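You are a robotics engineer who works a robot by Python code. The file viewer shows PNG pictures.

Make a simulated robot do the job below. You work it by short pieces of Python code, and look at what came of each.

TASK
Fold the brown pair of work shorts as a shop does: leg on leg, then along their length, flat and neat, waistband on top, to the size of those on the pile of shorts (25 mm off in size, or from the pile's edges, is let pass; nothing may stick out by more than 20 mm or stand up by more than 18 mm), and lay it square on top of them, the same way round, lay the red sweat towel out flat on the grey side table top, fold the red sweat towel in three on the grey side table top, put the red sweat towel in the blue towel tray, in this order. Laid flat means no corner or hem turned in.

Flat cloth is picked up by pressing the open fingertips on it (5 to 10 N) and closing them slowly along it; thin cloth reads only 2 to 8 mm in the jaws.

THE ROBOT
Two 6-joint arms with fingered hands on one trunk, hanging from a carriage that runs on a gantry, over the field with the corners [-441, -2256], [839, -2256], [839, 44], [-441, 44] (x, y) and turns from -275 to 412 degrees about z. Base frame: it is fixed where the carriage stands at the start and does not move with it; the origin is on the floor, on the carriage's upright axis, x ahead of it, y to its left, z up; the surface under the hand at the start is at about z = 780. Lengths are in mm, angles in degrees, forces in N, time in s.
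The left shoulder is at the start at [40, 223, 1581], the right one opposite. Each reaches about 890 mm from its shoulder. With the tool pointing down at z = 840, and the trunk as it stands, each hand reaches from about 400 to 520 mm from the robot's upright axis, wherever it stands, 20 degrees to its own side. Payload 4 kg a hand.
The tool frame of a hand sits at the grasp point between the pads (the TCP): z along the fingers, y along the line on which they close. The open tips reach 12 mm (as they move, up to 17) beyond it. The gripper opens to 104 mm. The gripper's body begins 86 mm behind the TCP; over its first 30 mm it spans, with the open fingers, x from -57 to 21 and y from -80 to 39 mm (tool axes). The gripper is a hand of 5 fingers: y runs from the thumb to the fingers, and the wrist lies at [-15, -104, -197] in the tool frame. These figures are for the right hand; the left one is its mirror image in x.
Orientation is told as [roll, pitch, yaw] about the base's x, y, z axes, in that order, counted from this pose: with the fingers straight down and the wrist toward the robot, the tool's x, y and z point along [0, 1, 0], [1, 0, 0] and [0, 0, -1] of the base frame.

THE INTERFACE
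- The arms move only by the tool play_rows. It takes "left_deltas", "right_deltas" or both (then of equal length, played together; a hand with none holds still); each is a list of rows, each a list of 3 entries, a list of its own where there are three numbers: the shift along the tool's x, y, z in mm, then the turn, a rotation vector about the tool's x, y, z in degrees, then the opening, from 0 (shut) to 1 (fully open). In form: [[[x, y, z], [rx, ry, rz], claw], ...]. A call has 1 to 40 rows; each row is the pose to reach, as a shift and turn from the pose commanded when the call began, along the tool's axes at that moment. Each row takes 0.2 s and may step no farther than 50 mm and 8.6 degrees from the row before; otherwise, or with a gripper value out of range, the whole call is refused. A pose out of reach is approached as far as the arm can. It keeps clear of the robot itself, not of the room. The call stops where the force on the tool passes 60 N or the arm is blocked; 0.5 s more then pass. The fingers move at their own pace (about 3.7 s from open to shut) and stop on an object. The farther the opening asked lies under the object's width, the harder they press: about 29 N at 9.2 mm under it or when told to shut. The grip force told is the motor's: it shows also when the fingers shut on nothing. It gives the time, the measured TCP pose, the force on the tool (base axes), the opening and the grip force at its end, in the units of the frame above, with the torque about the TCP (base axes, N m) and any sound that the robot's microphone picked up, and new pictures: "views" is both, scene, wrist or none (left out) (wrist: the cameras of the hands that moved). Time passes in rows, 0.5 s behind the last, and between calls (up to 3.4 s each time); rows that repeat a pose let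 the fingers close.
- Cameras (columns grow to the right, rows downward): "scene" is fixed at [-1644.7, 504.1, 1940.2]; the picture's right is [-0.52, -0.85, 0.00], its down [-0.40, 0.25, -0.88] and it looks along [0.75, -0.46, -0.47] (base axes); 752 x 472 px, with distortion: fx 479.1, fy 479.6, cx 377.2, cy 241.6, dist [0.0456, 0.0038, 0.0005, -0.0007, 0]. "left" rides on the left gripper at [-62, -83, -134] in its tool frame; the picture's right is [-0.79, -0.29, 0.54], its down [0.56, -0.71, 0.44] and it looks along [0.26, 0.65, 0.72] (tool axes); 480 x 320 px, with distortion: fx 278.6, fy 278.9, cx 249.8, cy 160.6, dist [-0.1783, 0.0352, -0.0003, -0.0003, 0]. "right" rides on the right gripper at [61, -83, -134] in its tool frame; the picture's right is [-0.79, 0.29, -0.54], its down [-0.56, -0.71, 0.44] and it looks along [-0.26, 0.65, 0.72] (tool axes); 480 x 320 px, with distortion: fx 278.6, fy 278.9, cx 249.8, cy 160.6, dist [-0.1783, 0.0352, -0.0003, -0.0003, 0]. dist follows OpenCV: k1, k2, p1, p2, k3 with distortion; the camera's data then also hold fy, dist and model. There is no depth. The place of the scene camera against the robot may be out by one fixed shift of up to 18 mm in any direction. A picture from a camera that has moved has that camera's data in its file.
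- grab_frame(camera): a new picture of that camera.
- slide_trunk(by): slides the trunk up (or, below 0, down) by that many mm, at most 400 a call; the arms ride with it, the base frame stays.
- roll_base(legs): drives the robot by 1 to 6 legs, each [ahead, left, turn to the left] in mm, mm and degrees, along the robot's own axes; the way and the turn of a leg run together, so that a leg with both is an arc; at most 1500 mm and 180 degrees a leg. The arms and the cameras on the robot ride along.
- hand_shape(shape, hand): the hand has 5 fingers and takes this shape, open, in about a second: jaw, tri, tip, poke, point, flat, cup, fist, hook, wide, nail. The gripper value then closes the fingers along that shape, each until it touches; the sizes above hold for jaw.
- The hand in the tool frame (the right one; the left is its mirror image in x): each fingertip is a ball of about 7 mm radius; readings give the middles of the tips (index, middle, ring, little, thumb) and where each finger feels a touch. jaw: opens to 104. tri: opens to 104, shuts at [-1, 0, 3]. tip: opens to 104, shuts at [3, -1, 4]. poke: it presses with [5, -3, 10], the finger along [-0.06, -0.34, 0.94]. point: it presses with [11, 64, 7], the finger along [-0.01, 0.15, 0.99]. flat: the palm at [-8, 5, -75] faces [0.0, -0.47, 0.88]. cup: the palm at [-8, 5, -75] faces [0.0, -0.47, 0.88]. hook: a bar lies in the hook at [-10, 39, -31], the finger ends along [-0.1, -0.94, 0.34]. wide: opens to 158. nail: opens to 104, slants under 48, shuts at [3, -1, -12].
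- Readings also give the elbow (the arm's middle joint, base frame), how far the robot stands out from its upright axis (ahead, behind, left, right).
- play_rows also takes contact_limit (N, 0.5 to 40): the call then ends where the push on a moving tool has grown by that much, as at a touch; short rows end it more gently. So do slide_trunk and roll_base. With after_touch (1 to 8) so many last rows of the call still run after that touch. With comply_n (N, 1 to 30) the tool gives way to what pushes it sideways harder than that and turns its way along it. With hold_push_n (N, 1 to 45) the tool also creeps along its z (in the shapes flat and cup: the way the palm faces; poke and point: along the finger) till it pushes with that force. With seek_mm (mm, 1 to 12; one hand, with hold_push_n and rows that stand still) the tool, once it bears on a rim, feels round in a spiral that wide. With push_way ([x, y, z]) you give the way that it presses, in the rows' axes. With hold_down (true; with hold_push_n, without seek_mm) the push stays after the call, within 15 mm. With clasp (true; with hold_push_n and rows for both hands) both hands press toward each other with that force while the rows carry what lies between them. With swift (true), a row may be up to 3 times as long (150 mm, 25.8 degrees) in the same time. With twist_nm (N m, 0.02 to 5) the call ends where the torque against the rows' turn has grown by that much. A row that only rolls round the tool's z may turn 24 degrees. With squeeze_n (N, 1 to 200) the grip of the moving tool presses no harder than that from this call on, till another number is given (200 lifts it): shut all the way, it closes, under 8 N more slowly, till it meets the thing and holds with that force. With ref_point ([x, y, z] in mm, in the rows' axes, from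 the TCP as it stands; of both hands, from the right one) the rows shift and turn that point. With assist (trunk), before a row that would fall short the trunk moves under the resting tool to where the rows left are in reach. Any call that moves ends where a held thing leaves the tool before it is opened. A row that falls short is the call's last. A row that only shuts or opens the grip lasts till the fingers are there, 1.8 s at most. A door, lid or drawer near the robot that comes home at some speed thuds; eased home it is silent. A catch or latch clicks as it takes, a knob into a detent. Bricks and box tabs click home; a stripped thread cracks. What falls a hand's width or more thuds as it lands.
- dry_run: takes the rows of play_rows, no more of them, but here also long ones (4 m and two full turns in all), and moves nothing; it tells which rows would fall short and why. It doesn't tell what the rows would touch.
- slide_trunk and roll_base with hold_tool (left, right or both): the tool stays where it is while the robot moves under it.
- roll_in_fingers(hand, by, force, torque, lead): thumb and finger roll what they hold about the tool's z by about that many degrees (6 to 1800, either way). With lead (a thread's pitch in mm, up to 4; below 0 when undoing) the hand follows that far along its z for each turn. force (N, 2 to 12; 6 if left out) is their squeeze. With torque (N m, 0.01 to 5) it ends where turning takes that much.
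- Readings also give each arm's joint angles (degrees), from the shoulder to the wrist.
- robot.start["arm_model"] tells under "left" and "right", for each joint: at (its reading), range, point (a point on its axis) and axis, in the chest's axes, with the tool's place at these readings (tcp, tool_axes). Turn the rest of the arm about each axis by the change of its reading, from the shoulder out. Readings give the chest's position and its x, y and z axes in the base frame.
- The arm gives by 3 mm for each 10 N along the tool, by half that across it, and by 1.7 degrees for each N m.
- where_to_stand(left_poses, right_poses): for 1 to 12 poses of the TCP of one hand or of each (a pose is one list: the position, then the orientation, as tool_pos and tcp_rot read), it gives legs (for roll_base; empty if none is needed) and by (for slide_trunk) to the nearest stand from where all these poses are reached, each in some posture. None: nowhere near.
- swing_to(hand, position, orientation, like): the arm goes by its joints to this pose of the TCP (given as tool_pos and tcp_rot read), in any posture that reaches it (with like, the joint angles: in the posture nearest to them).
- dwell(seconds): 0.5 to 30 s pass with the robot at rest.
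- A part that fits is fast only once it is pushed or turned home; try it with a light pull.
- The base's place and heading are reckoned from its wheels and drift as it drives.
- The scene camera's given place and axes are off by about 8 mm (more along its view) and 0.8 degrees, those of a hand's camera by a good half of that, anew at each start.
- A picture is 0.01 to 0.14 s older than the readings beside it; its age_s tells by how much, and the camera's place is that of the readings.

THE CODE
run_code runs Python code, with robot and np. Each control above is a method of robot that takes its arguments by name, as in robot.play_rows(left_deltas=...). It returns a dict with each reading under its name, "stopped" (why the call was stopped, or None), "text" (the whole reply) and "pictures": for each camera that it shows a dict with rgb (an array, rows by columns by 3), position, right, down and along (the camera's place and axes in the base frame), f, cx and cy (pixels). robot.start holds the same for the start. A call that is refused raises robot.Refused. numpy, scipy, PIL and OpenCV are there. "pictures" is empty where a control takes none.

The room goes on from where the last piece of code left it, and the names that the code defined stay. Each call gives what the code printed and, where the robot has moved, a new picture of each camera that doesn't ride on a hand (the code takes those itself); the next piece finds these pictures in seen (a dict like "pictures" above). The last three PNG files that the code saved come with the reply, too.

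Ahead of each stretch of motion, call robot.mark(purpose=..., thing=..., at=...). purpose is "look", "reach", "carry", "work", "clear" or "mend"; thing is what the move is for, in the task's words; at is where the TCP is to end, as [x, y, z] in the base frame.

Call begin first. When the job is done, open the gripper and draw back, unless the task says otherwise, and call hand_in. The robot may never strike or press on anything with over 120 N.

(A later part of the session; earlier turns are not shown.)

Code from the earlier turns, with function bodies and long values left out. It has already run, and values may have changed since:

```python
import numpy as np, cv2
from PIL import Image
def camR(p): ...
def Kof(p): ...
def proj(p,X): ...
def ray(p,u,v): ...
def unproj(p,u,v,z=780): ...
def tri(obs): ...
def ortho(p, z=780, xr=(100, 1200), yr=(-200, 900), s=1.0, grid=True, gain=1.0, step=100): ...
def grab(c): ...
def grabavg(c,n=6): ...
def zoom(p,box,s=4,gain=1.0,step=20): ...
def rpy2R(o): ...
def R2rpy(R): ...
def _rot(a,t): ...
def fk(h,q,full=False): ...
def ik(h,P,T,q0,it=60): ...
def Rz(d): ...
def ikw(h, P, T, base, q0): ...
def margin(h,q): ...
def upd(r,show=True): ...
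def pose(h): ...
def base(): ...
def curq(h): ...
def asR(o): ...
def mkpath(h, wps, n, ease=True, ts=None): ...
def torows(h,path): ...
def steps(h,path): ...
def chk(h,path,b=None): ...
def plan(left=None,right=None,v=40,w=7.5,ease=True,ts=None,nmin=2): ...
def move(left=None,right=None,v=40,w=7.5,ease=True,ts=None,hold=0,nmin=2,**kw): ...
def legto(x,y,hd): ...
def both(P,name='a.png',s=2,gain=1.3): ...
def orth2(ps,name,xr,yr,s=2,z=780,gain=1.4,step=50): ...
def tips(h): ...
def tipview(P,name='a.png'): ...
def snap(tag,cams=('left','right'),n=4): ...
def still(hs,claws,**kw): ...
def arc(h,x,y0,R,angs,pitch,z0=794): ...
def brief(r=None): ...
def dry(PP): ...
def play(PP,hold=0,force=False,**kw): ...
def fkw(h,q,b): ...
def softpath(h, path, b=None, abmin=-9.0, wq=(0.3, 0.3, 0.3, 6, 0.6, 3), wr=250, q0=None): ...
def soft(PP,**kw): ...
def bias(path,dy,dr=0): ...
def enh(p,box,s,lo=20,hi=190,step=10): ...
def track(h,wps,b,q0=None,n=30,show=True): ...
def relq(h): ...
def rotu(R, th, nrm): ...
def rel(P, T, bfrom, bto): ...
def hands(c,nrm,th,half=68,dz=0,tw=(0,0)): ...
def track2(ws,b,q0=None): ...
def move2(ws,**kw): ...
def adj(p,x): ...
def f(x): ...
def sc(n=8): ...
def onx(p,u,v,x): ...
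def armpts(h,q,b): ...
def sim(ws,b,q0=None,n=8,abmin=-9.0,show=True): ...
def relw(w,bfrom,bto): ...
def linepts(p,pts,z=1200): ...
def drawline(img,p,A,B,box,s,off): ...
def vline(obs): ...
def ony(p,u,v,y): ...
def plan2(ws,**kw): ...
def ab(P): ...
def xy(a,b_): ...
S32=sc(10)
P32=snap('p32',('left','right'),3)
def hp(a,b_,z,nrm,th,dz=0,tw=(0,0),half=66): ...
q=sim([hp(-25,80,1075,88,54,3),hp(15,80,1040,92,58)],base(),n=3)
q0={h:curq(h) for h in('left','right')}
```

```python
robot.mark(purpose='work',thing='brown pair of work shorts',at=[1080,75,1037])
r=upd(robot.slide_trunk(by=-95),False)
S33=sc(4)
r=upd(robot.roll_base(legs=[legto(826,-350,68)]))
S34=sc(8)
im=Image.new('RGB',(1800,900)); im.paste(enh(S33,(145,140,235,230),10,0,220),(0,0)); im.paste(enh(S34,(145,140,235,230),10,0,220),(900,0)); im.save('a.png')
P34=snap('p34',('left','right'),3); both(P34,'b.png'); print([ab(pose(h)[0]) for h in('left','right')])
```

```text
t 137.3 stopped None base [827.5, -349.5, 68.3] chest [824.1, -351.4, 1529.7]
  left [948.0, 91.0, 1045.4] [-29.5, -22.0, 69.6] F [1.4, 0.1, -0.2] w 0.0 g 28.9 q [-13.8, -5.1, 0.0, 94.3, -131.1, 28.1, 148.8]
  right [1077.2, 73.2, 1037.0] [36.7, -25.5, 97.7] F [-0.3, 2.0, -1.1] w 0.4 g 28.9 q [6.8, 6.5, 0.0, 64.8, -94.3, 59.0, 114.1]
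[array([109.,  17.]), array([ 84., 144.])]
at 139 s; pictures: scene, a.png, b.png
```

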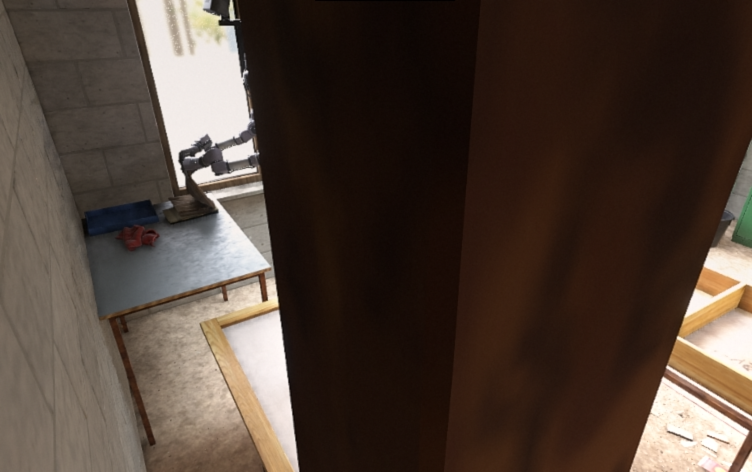

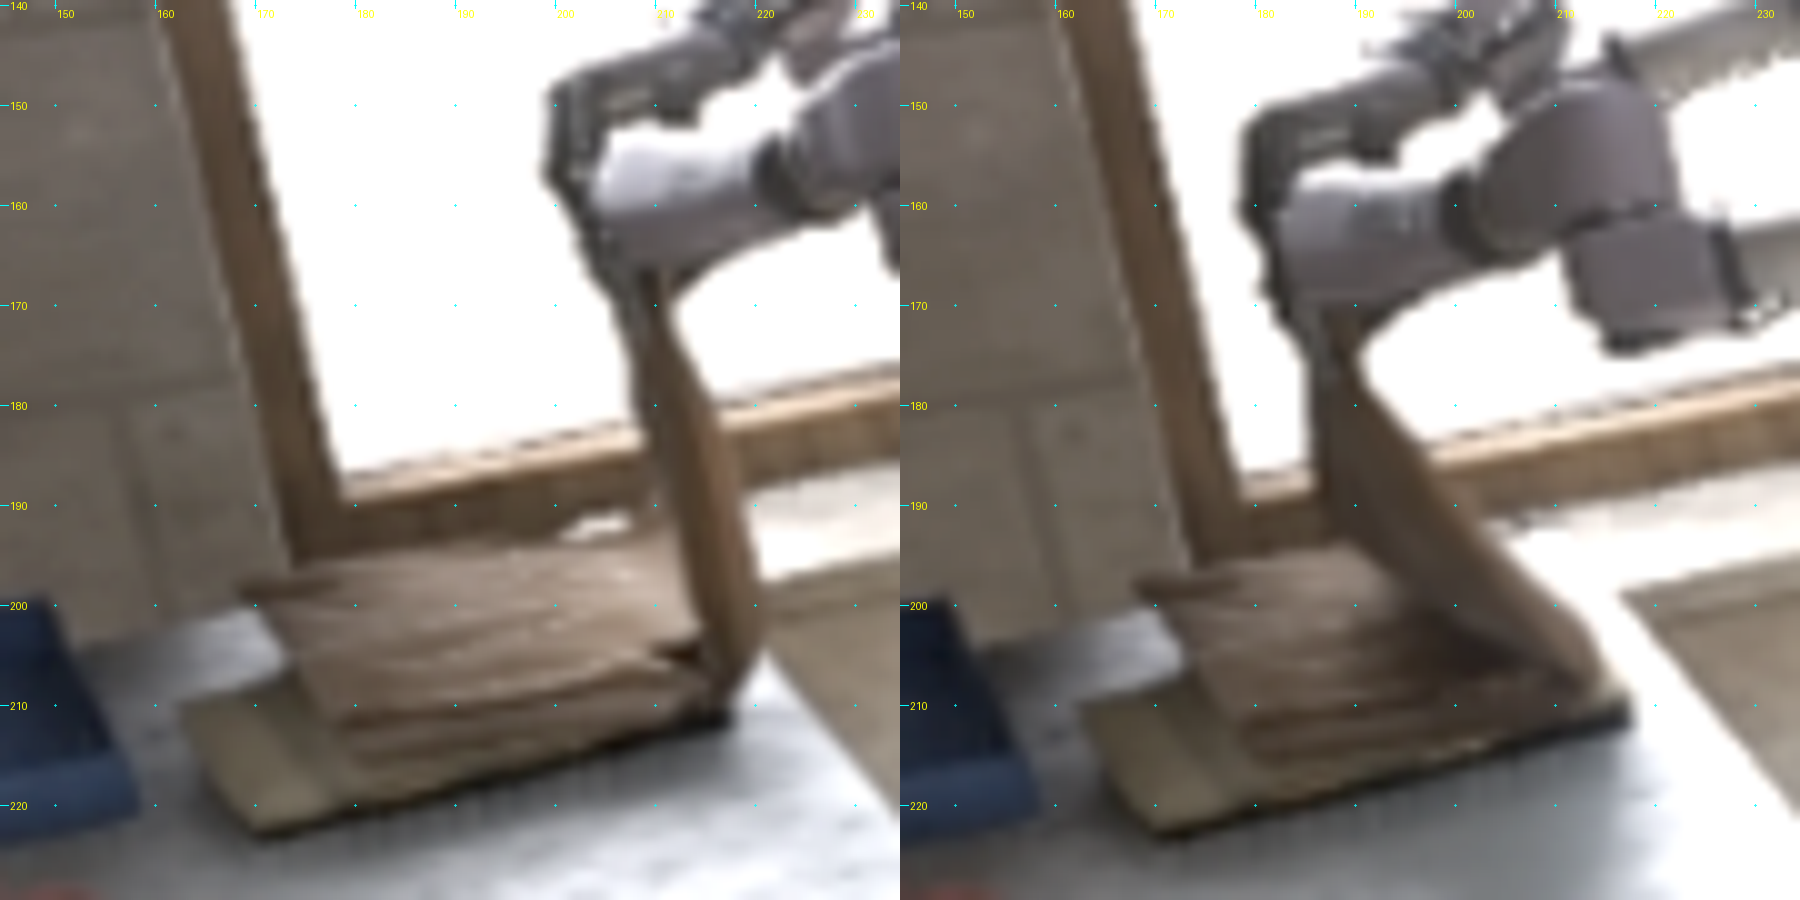

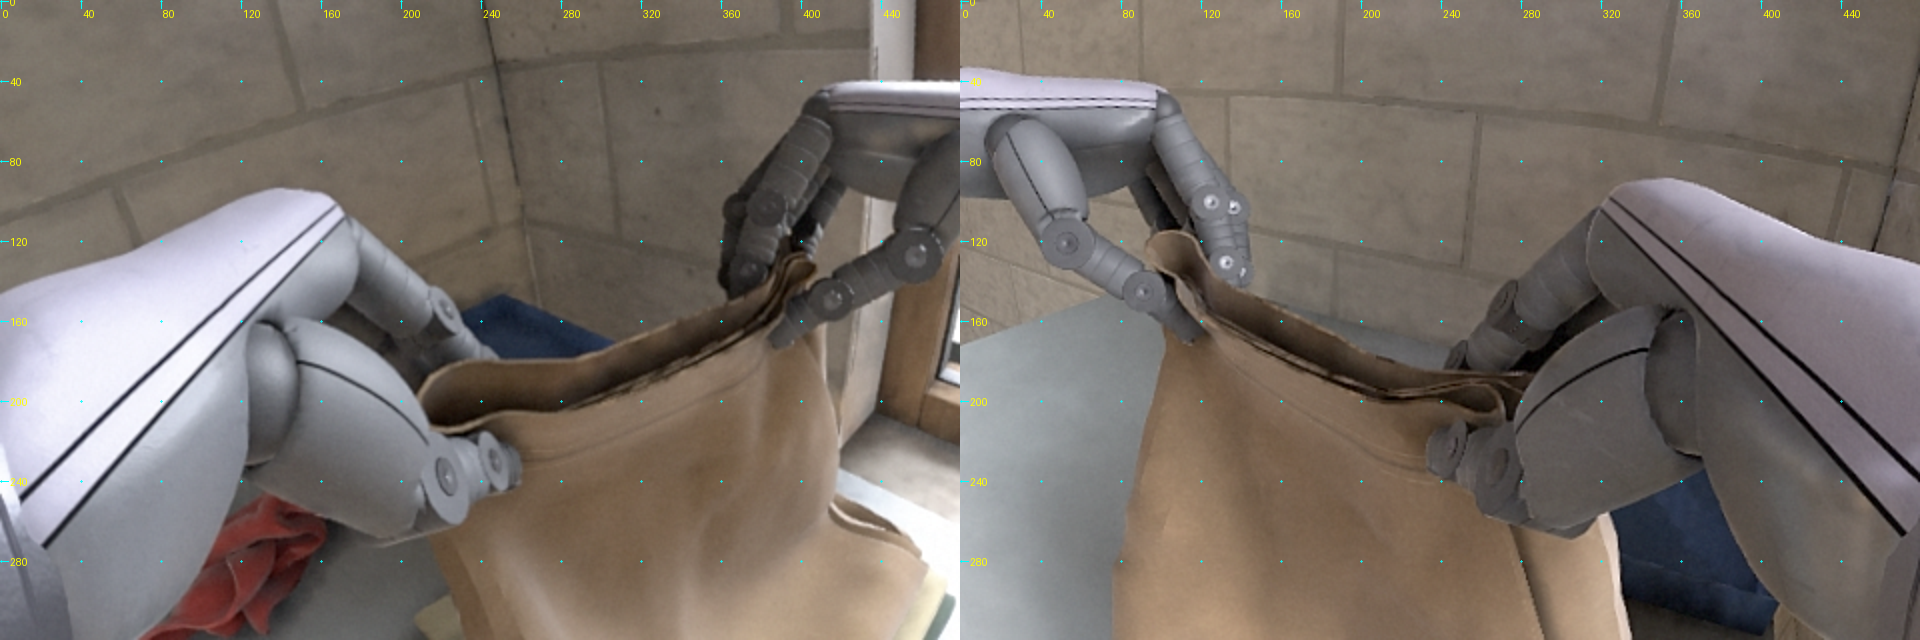

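```python
robot.mark(purpose='work',thing='brown pair of work shorts',at=[1071,200,900])
r=play(soft(plan2([hp(116,80,1020,94,58,0,tw=(-4,-4))],v=9,w=4)))
r=upd(robot.slide_trunk(by=-65),False)
r=upd(robot.roll_base(legs=[legto(822,-260,68.5)]),False)
r=upd(robot.slide_trunk(by=-55))
S35=sc(8); enh(S35,(135,160,235,235),10,0,220).save('a.png')
P35=snap('p35',('left','right'),3); both(P35,'b.png'); print([ab(pose(h)[0]) for h in('left','right')])
```

```text
left end [ 945.1   96.9 1020. ] [-34.2 -17.8  76.9] [ -12.9   -5.    89.2 -130.7   23.7  154.9] minab -5.2 [5.8 1.9]
right end [1076.8  106.1 1020. ] [ 40.4 -19.3 103.8] [ 20.4   5.3  44.9 -99.2  66.8 113. ] minab 5.3 [8.2 2.3]
t 140.7 stopped None base [827.5, -349.1, 68.3] chest [824.0, -351.0, 1529.7]
  left [945.1, 97.9, 1019.8] [-34.3, -17.7, 77.1] F [1.0, 0.2, -0.2] w 0.0 g 28.8 q [-12.8, -5.0, 0.0, 89.0, -130.7, 23.6, 155.0]
  right [1076.2, 106.2, 1020.1] [40.4, -19.0, 103.6] F [-0.9, 1.9, -1.1] w 0.4 g 29.1 q [20.2, 5.3, 0.0, 45.3, -99.5, 66.6, 113.6]
t 145.1 stopped None base [819.0, -260.5, 68.5] chest [822.2, -261.3, 1409.9]
  left [941.9, 186.9, 900.7] [-34.3, -17.7, 77.3] F [1.3, 0.5, 0.3] w 0.0 g 29.1 q [-13.0, -5.2, 0.0, 89.3, -131.0, 23.7, 155.2]
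  right [1072.8, 197.1, 900.3] [40.3, -19.0, 103.9] F [-0.8, 1.6, -0.6] w 0.4 g 29.2 q [20.2, 5.3, 0.0, 45.4, -99.5, 66.6, 113.6]
[array([205.,  16.]), array([208., 147.])]
at 145 s; pictures: scene, a.png, b.png
```

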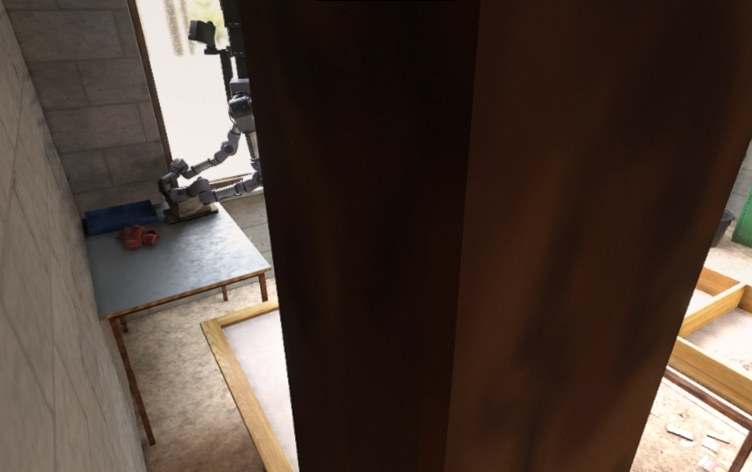

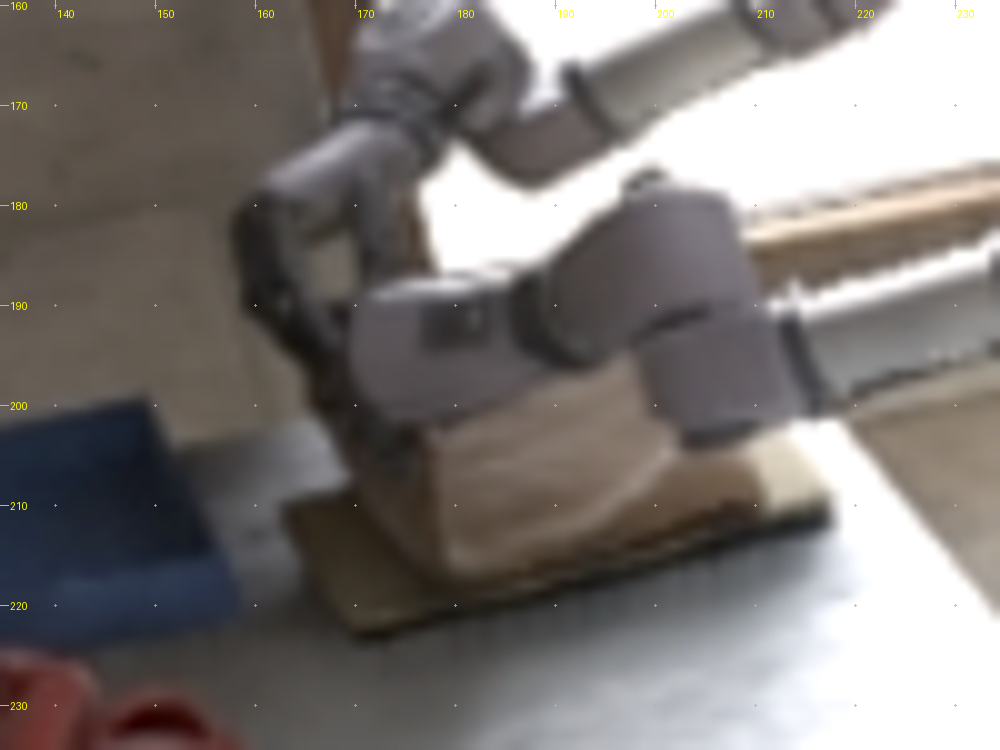

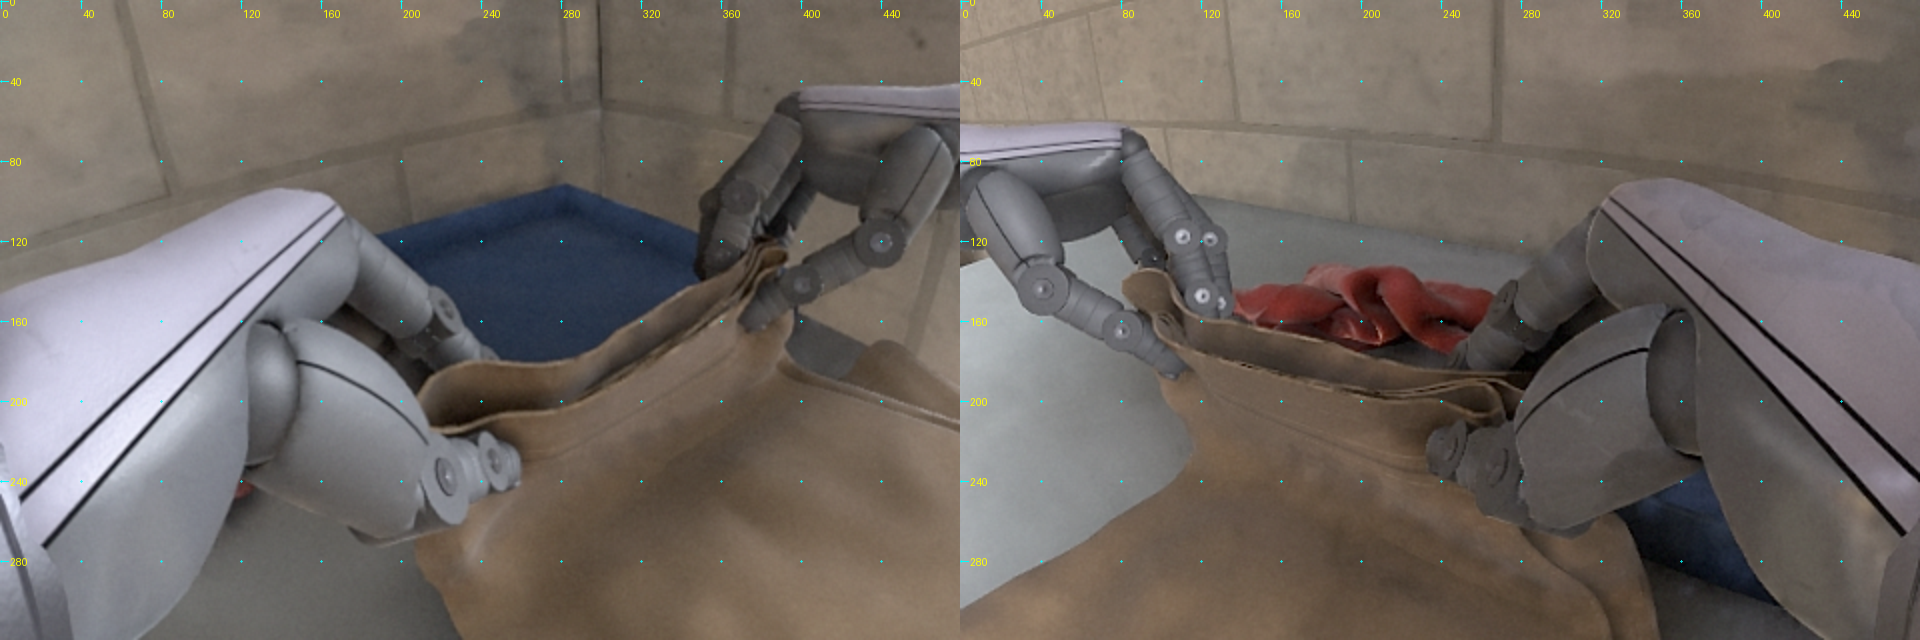

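```python
print('fold',ab(unproj(S35,211,208,815)),ab(unproj(S35,211,210,808)))
q0={h:curq(h) for h in('left','right')}
for bb in[base(),(833,-300,66,1410),(833,-290,62,1410)]:
    print(bb); q2=sim([hp(130,80,1000,94,55,tw=(-4,-4)),hp(50,80,1030,93,52,tw=(-10,-4)),hp(140,80,938,95,60,tw=(-4,-4)),hp(237,80,838,97,70,tw=(0,-12))],bb,q0,n=3)
```

```text
fold [35. 10.] [40. -1.]
(822.2, -261.3, 68.5, 1409.9)
left [ 944.  111. 1000.] perr 0 rerr 7 [ -24.   -9.  117. -144.   43.  168.] xmax pt [ 872.   80. 1069.] zmin 1062.0
left [ 949.   32. 1030.] perr 2 rerr 19 [ -29.  -10.  122. -130.   56.  154.] xmax pt [ 866.   26. 1094.] zmin 1073.0
left [944. 120. 938.] perr 0 rerr 3 [ -23.   -9.  107. -146.   35.  169.] xmax pt [ 877.   88. 1012.] zmin 1012.0
left [938. 214. 838.] perr 0 rerr 3 [  -5.   -2.   75. -135.   23.  170.] xmax pt [873. 183. 914.] zmin 914.0
right [1076.  120. 1000.] perr 0 rerr 0 [   5.   13.   84. -100.   71.  136.] xmax pt [1243.   12. 1102.] zmin 1048.0
right [1081.   39. 1030.] perr 0 rerr 0 [ -9.  24. 100. -90.  65. 137.] xmax pt [1246.  -78. 1126.] zmin 1067.0
right [1075.  131.  938.] perr 0 rerr 0 [   9.   10.   70. -104.   72.  130.] xmax pt [1244.   35. 1049.] zmin 1005.0
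right [1069.  230.  838.] perr 0 rerr 1 [  35.    2.   15. -105.   56.  112.] xmax pt [1225.  135.  967.] zmin 911.0
(833, -300, 66, 1410)
left [ 944.  111. 1000.] perr 0 rerr 6 [ -23.   -4.  115. -144.   31.  170.] xmax pt [ 875.   66. 1064.] zmin 1054.0
left [ 949.   32. 1030.] perr 0 rerr 5 [ -31.   -9.  126. -141.   44.  161.] xmax pt [ 875.    3. 1098.] zmin 1081.0
left [944. 120. 938.] perr 0 rerr 5 [ -20.   -2.  103. -140.   28.  170.] xmax pt [ 876.   81. 1007.] zmin 1007.0
left [938. 214. 838.] perr 0 rerr 4 [  -1.    3.   71. -129.   22.  170.] xmax pt [873. 183. 913.] zmin 913.0
right [1076.  120. 1000.] perr 0 rerr 0 [  12.    6.   76. -107.   73.  134.] xmax pt [1243.   12. 1102.] zmin 1049.0
right [1081.   39. 1030.] perr 0 rerr 0 [ -1.  15.  95. -99.  71. 138.] xmax pt [1246.  -78. 1126.] zmin 1054.0
right [1075.  131.  938.] perr 0 rerr 0 [  16.    5.   61. -109.   72.  128.] xmax pt [1244.   35. 1049.] zmin 1005.0
right [1069.  230.  838.] perr 1 rerr 11 [  37.   -4.   14. -109.   43.  113.] xmax pt [1196.  114.  982.] zmin 918.0
(833, -290, 62, 1410)
left [ 944.  111. 1000.] perr 0 rerr 8 [ -27.    0.  115. -139.   23.  170.] xmax pt [ 872.   65. 1060.] zmin 1056.0
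left [ 949.   32. 1030.] perr 0 rerr 2 [ -37.   -9.  129. -144.   38.  165.] xmax pt [ 878.   -1. 1099.] zmin 1092.0
left [944. 120. 938.] perr 0 rerr 6 [ -23.    1.  104. -135.   22.  170.] xmax pt [ 873.   81. 1004.] zmin 1004.0
left [938. 214. 838.] perr 0 rerr 5 [  -5.    5.   74. -124.   19.  170.] xmax pt [871. 183. 912.] zmin 912.0
right [1076.  120. 1000.] perr 0 rerr 0 [  13.    3.   75. -110.   76.  133.] xmax pt [1243.   11. 1102.] zmin 1050.0
right [1081.   39. 1030.] perr 0 rerr 0 [   1.   11.   94. -102.   76.  137.] xmax pt [1246.  -78. 1126.] zmin 1051.0
right [1075.  131.  938.] perr 0 rerr 0 [  17.    1.   60. -113.   74.  126.] xmax pt [1244.   35. 1049.] zmin 1005.0
right [1069.  230.  838.] perr 1 rerr 13 [  36.   -6.   14. -112.   42.  113.] xmax pt [1191.  111.  984.] zmin 919.0
at 145 s; pictures: none, as the robot has not moved
```

```python
robot.mark(purpose='mend',thing='brown pair of work shorts',at=[1081,39,1030])
r=play(soft(plan2([hp(170,80,975,94,56,tw=(-4,-4)),hp(115,80,1030,94,54,tw=(-6,-4)),hp(52,80,1030,94,52,tw=(-10,-4))],v=16,w=4),abmin=-8.5))
S36=sc(8); enh(S36,(145,140,235,230),11,0,220).save('a.png')
P36=snap('p36',('left','right'),3); both(P36,'b.png')
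```

```text
left end [ 947.4   33.9 1030. ] [-41.2 -13.3  57.7] [ -27.9   -9.1  122.7 -132.9   58.9  159.5] minab -9.1 [15.8  2.3]
right end [1080.6   42.3 1030. ] [ 35.8 -20.8 105.3] [ -7.7  23.8 101.  -92.9  66.3 140.2] minab 5.5 [15.9  0.4]
t 150.0 stopped None base [819.0, -260.5, 68.5] chest [822.2, -261.4, 1409.9]
  left [948.4, 34.1, 1029.7] [-40.9, -13.2, 57.9] F [4.4, 0.8, -1.0] w 0.0 g 28.9 q [-28.0, -9.5, 0.0, 122.9, -133.5, 58.9, 159.6]
  right [1079.6, 41.6, 1030.7] [35.9, -20.8, 105.3] F [-3.6, 1.1, -0.8] w 0.4 g 29.1 q [-8.0, 23.8, 0.0, 101.3, -93.0, 66.1, 140.3]
at 151 s; pictures: scene, a.png, b.png
```

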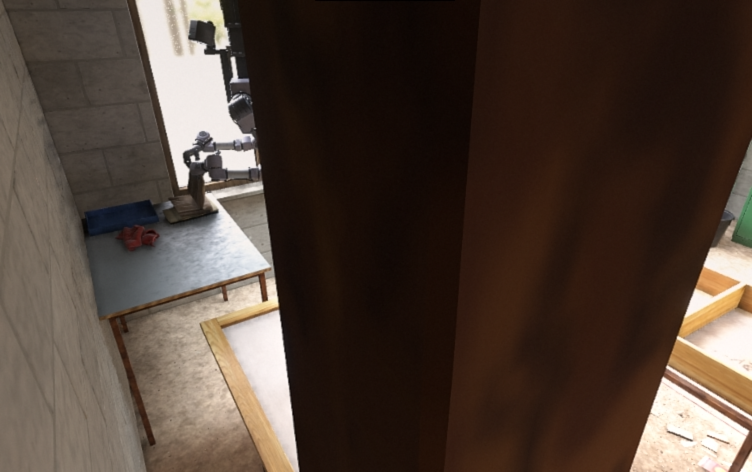

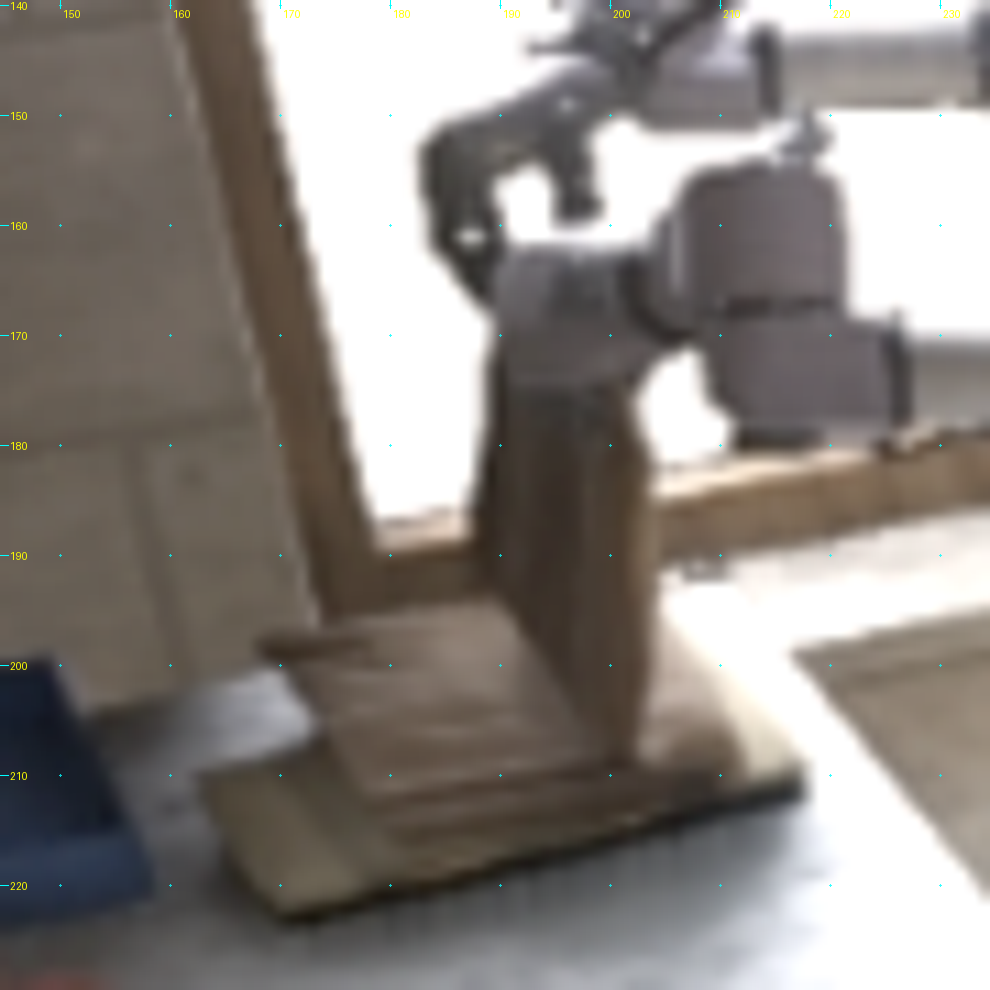

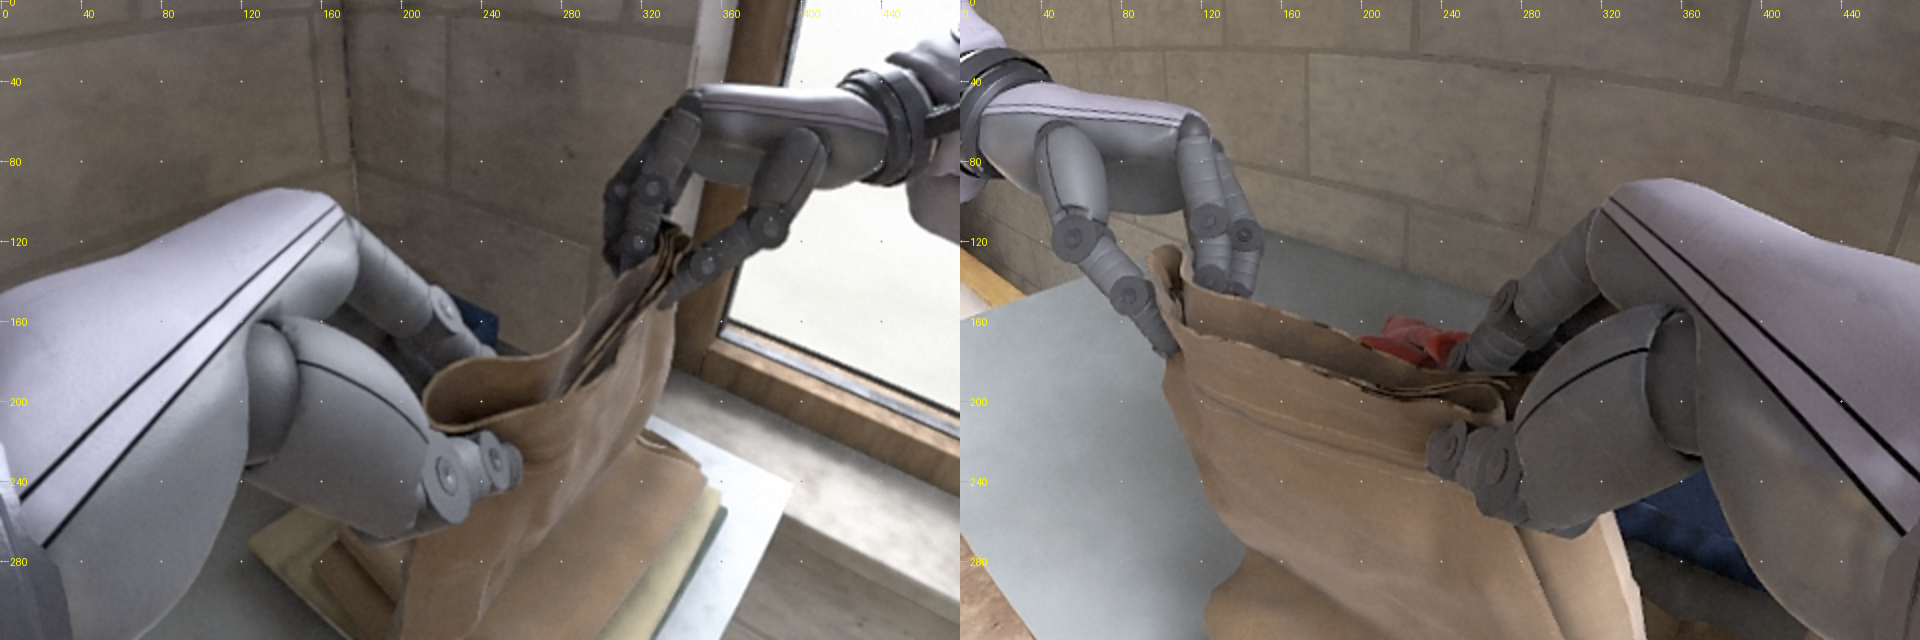

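```python
P36=snap('p36',('left','right'),8)
zoom(P36['left'],(115,200,400,320),6,1.4).save('a.png')
ortho(P36['left'],z=806,xr=(880,1300),yr=(-80,300),s=2.4,gain=1.3,step=50).save('b.png')
```

```text
at 151 s; pictures: a.png, b.png
```

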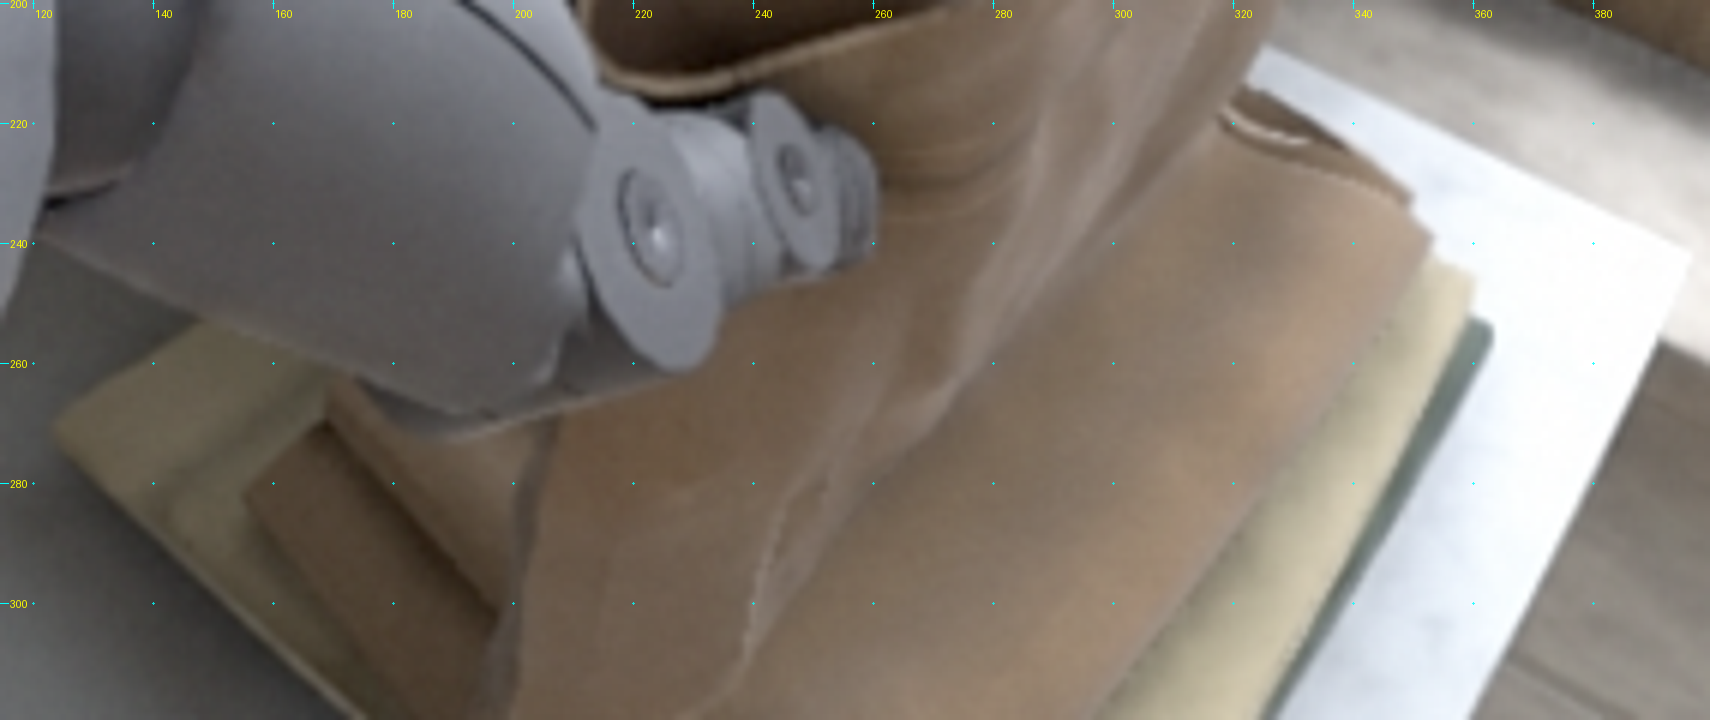

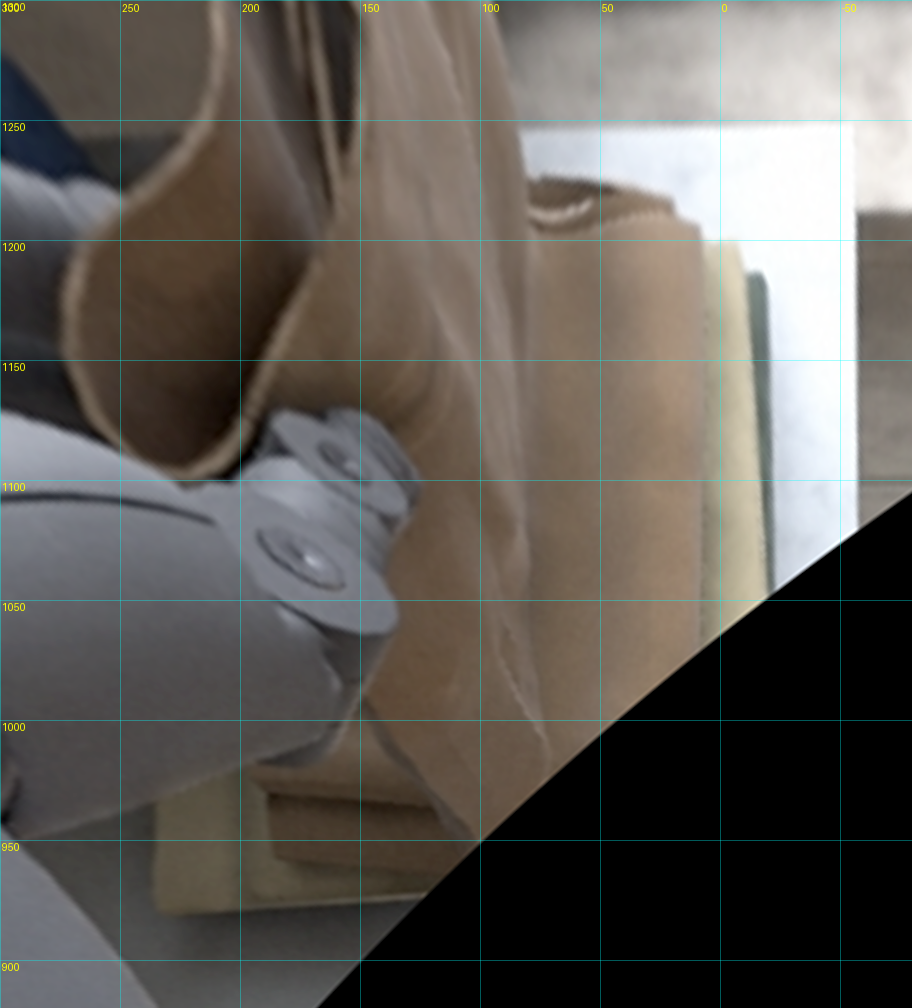

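```python
robot.mark(purpose='mend',thing='brown pair of work shorts',at=[1084,-25,1040])
r=upd(robot.slide_trunk(by=62),False)
r=upd(robot.roll_base(legs=[legto(823,-325,68.5)]),False)
Sa=sc(3)
r=upd(robot.slide_trunk(by=-55))
S37=sc(8)
im=Image.new('RGB',(1800,900)); im.paste(enh(Sa,(145,140,235,230),10,0,220),(0,0)); im.paste(enh(S37,(145,140,235,230),10,0,220),(900,0)); im.save('a.png')
P37=snap('p37',('left','right'),3); both(P37,'b.png'); print([ab(pose(h)[0]) for h in('left','right')])
```

```text
t 154.9 stopped None base [824.1, -322.8, 68.4] chest [823.1, -324.5, 1417.0]
  left [949.9, -29.1, 1037.4] [-40.9, -13.2, 57.8] F [3.1, 0.5, -0.5] w 0.0 g 28.9 q [-28.0, -9.5, 0.0, 123.0, -133.5, 59.0, 159.6]
  right [1080.5, -22.5, 1037.2] [35.8, -20.8, 105.2] F [-2.8, 1.2, -0.8] w 0.4 g 29.0 q [-8.2, 23.7, 0.0, 101.4, -93.0, 66.0, 140.1]
[array([-11.,  11.]), array([-12., 142.])]
at 156 s; pictures: scene, a.png, b.png
```

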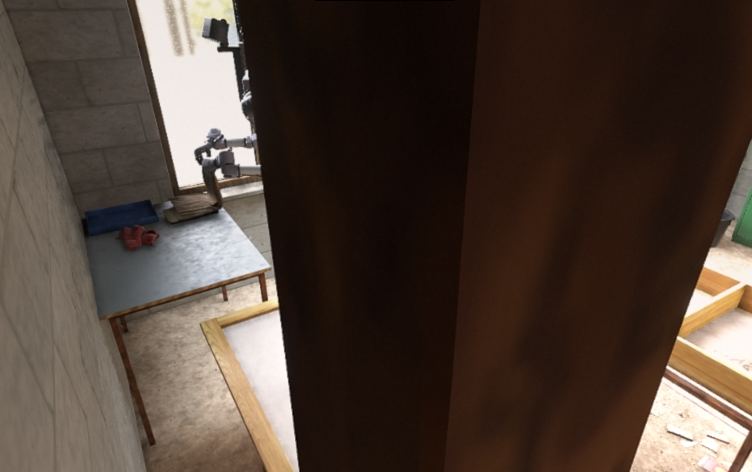

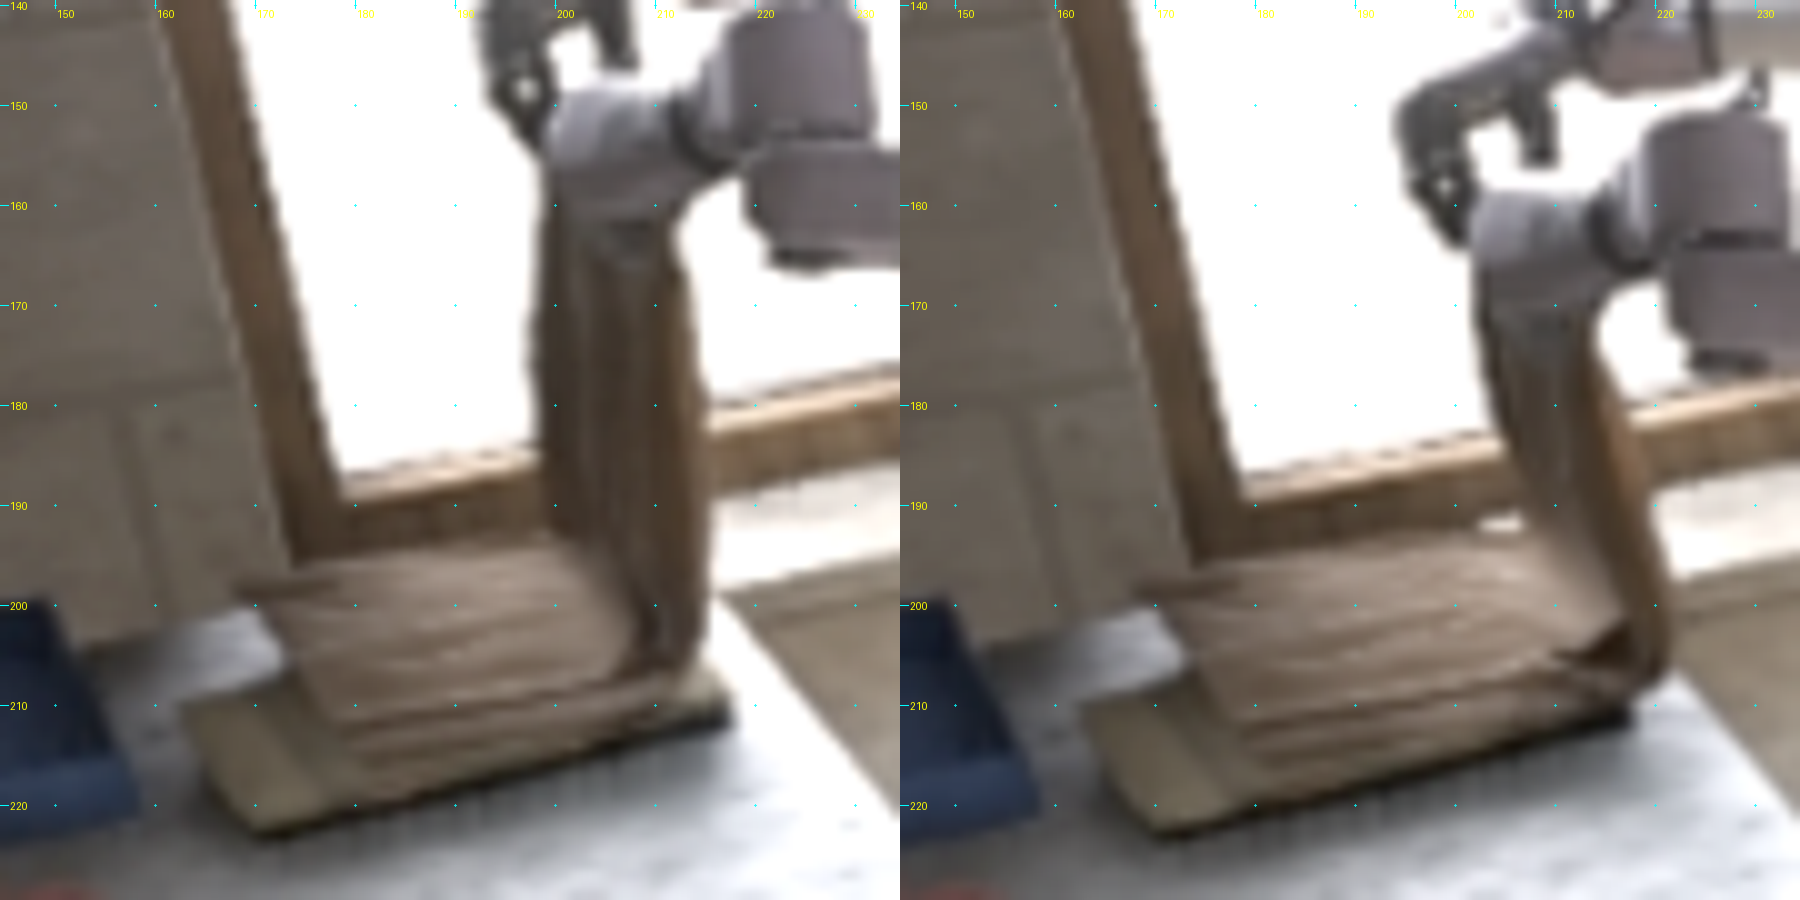

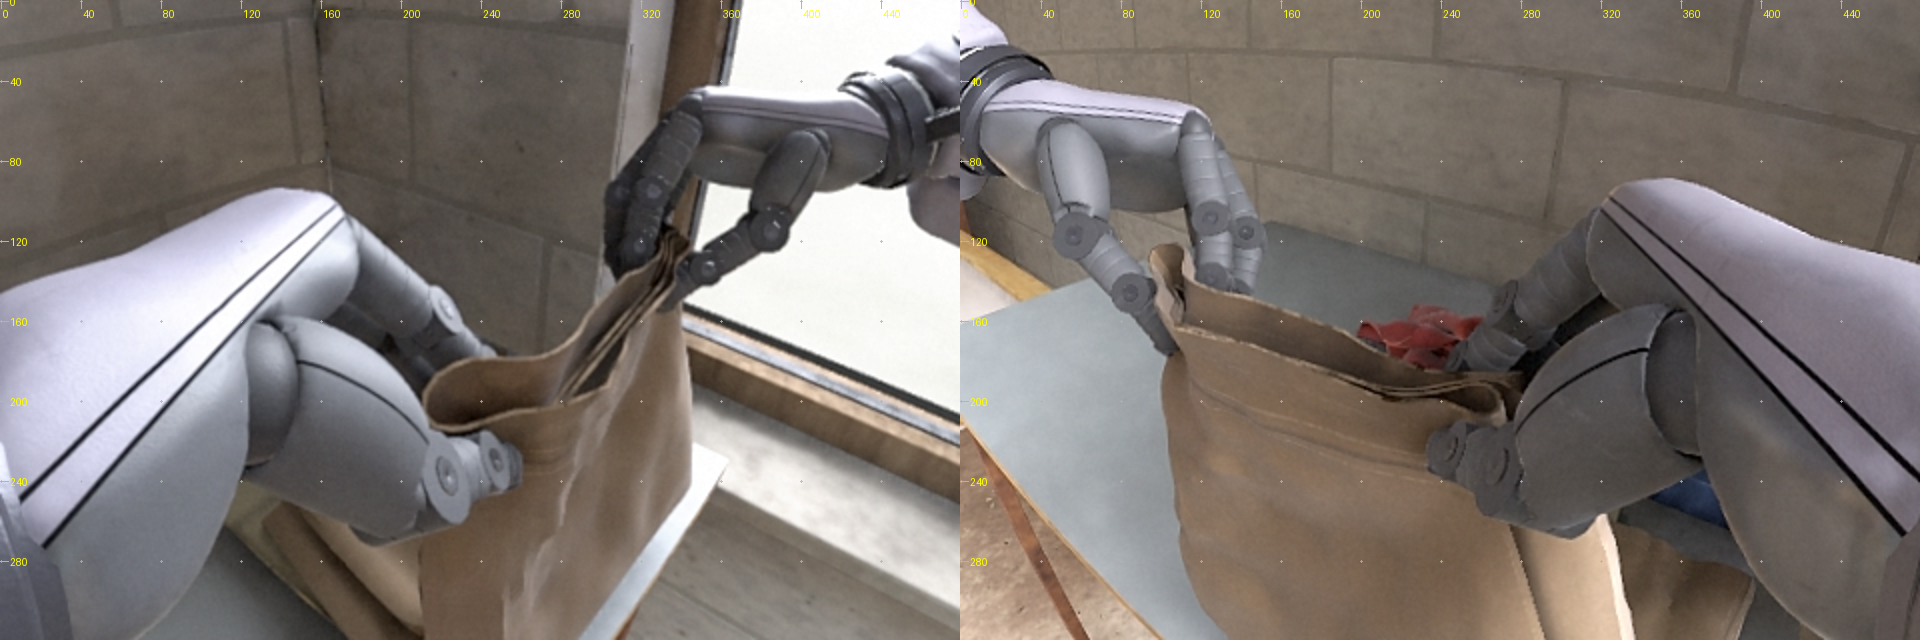

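```python
robot.mark(purpose='work',thing='brown pair of work shorts',at=[1076,105,950])
r=upd(robot.roll_base(legs=[legto(825,-283,68.4)]),False)
r=play(soft(plan2([hp(70,79,995,94,54,tw=(-6,-4)),hp(118,80,948,95,58,tw=(-4,-4))],v=12,w=4),abmin=-8.8))
S38=sc(8); enh(S38,(145,150,235,230),11,0,220).save('a.png')
P38=snap('p38',('left','right'),4); both(P38,'b.png')
ortho(P38['left'],z=815,xr=(880,1300),yr=(-80,300),s=2.0,gain=1.3,step=50).save('c.png')
```

```text
left end [944.9  97.9 948. ] [-35.9 -15.9  75.5] [ -23.5   -8.9  104.9 -137.6   31.4  160.1] minab -9.1 [11.7  1.7]
right end [1076.6  109.3  948. ] [ 39.4 -17.7 105.4] [   7.9   10.2   70.4 -101.2   71.   127. ] minab 10.2 [10.2  0.5]
t 161.3 stopped None base [825.6, -284.8, 68.4] chest [825.2, -283.4, 1417.1]
  left [945.0, 97.5, 948.1] [-35.9, -15.9, 75.5] F [1.8, 0.3, 0.3] w 0.0 g 28.9 q [-23.5, -8.9, 0.0, 104.9, -137.6, 31.6, 160.1]
  right [1076.3, 109.1, 948.3] [39.3, -17.8, 105.4] F [-1.4, 1.3, -1.2] w 0.4 g 28.8 q [7.8, 10.1, 0.0, 70.5, -101.2, 70.9, 127.0]
at 161 s; pictures: scene, a.png, b.png, c.png
```

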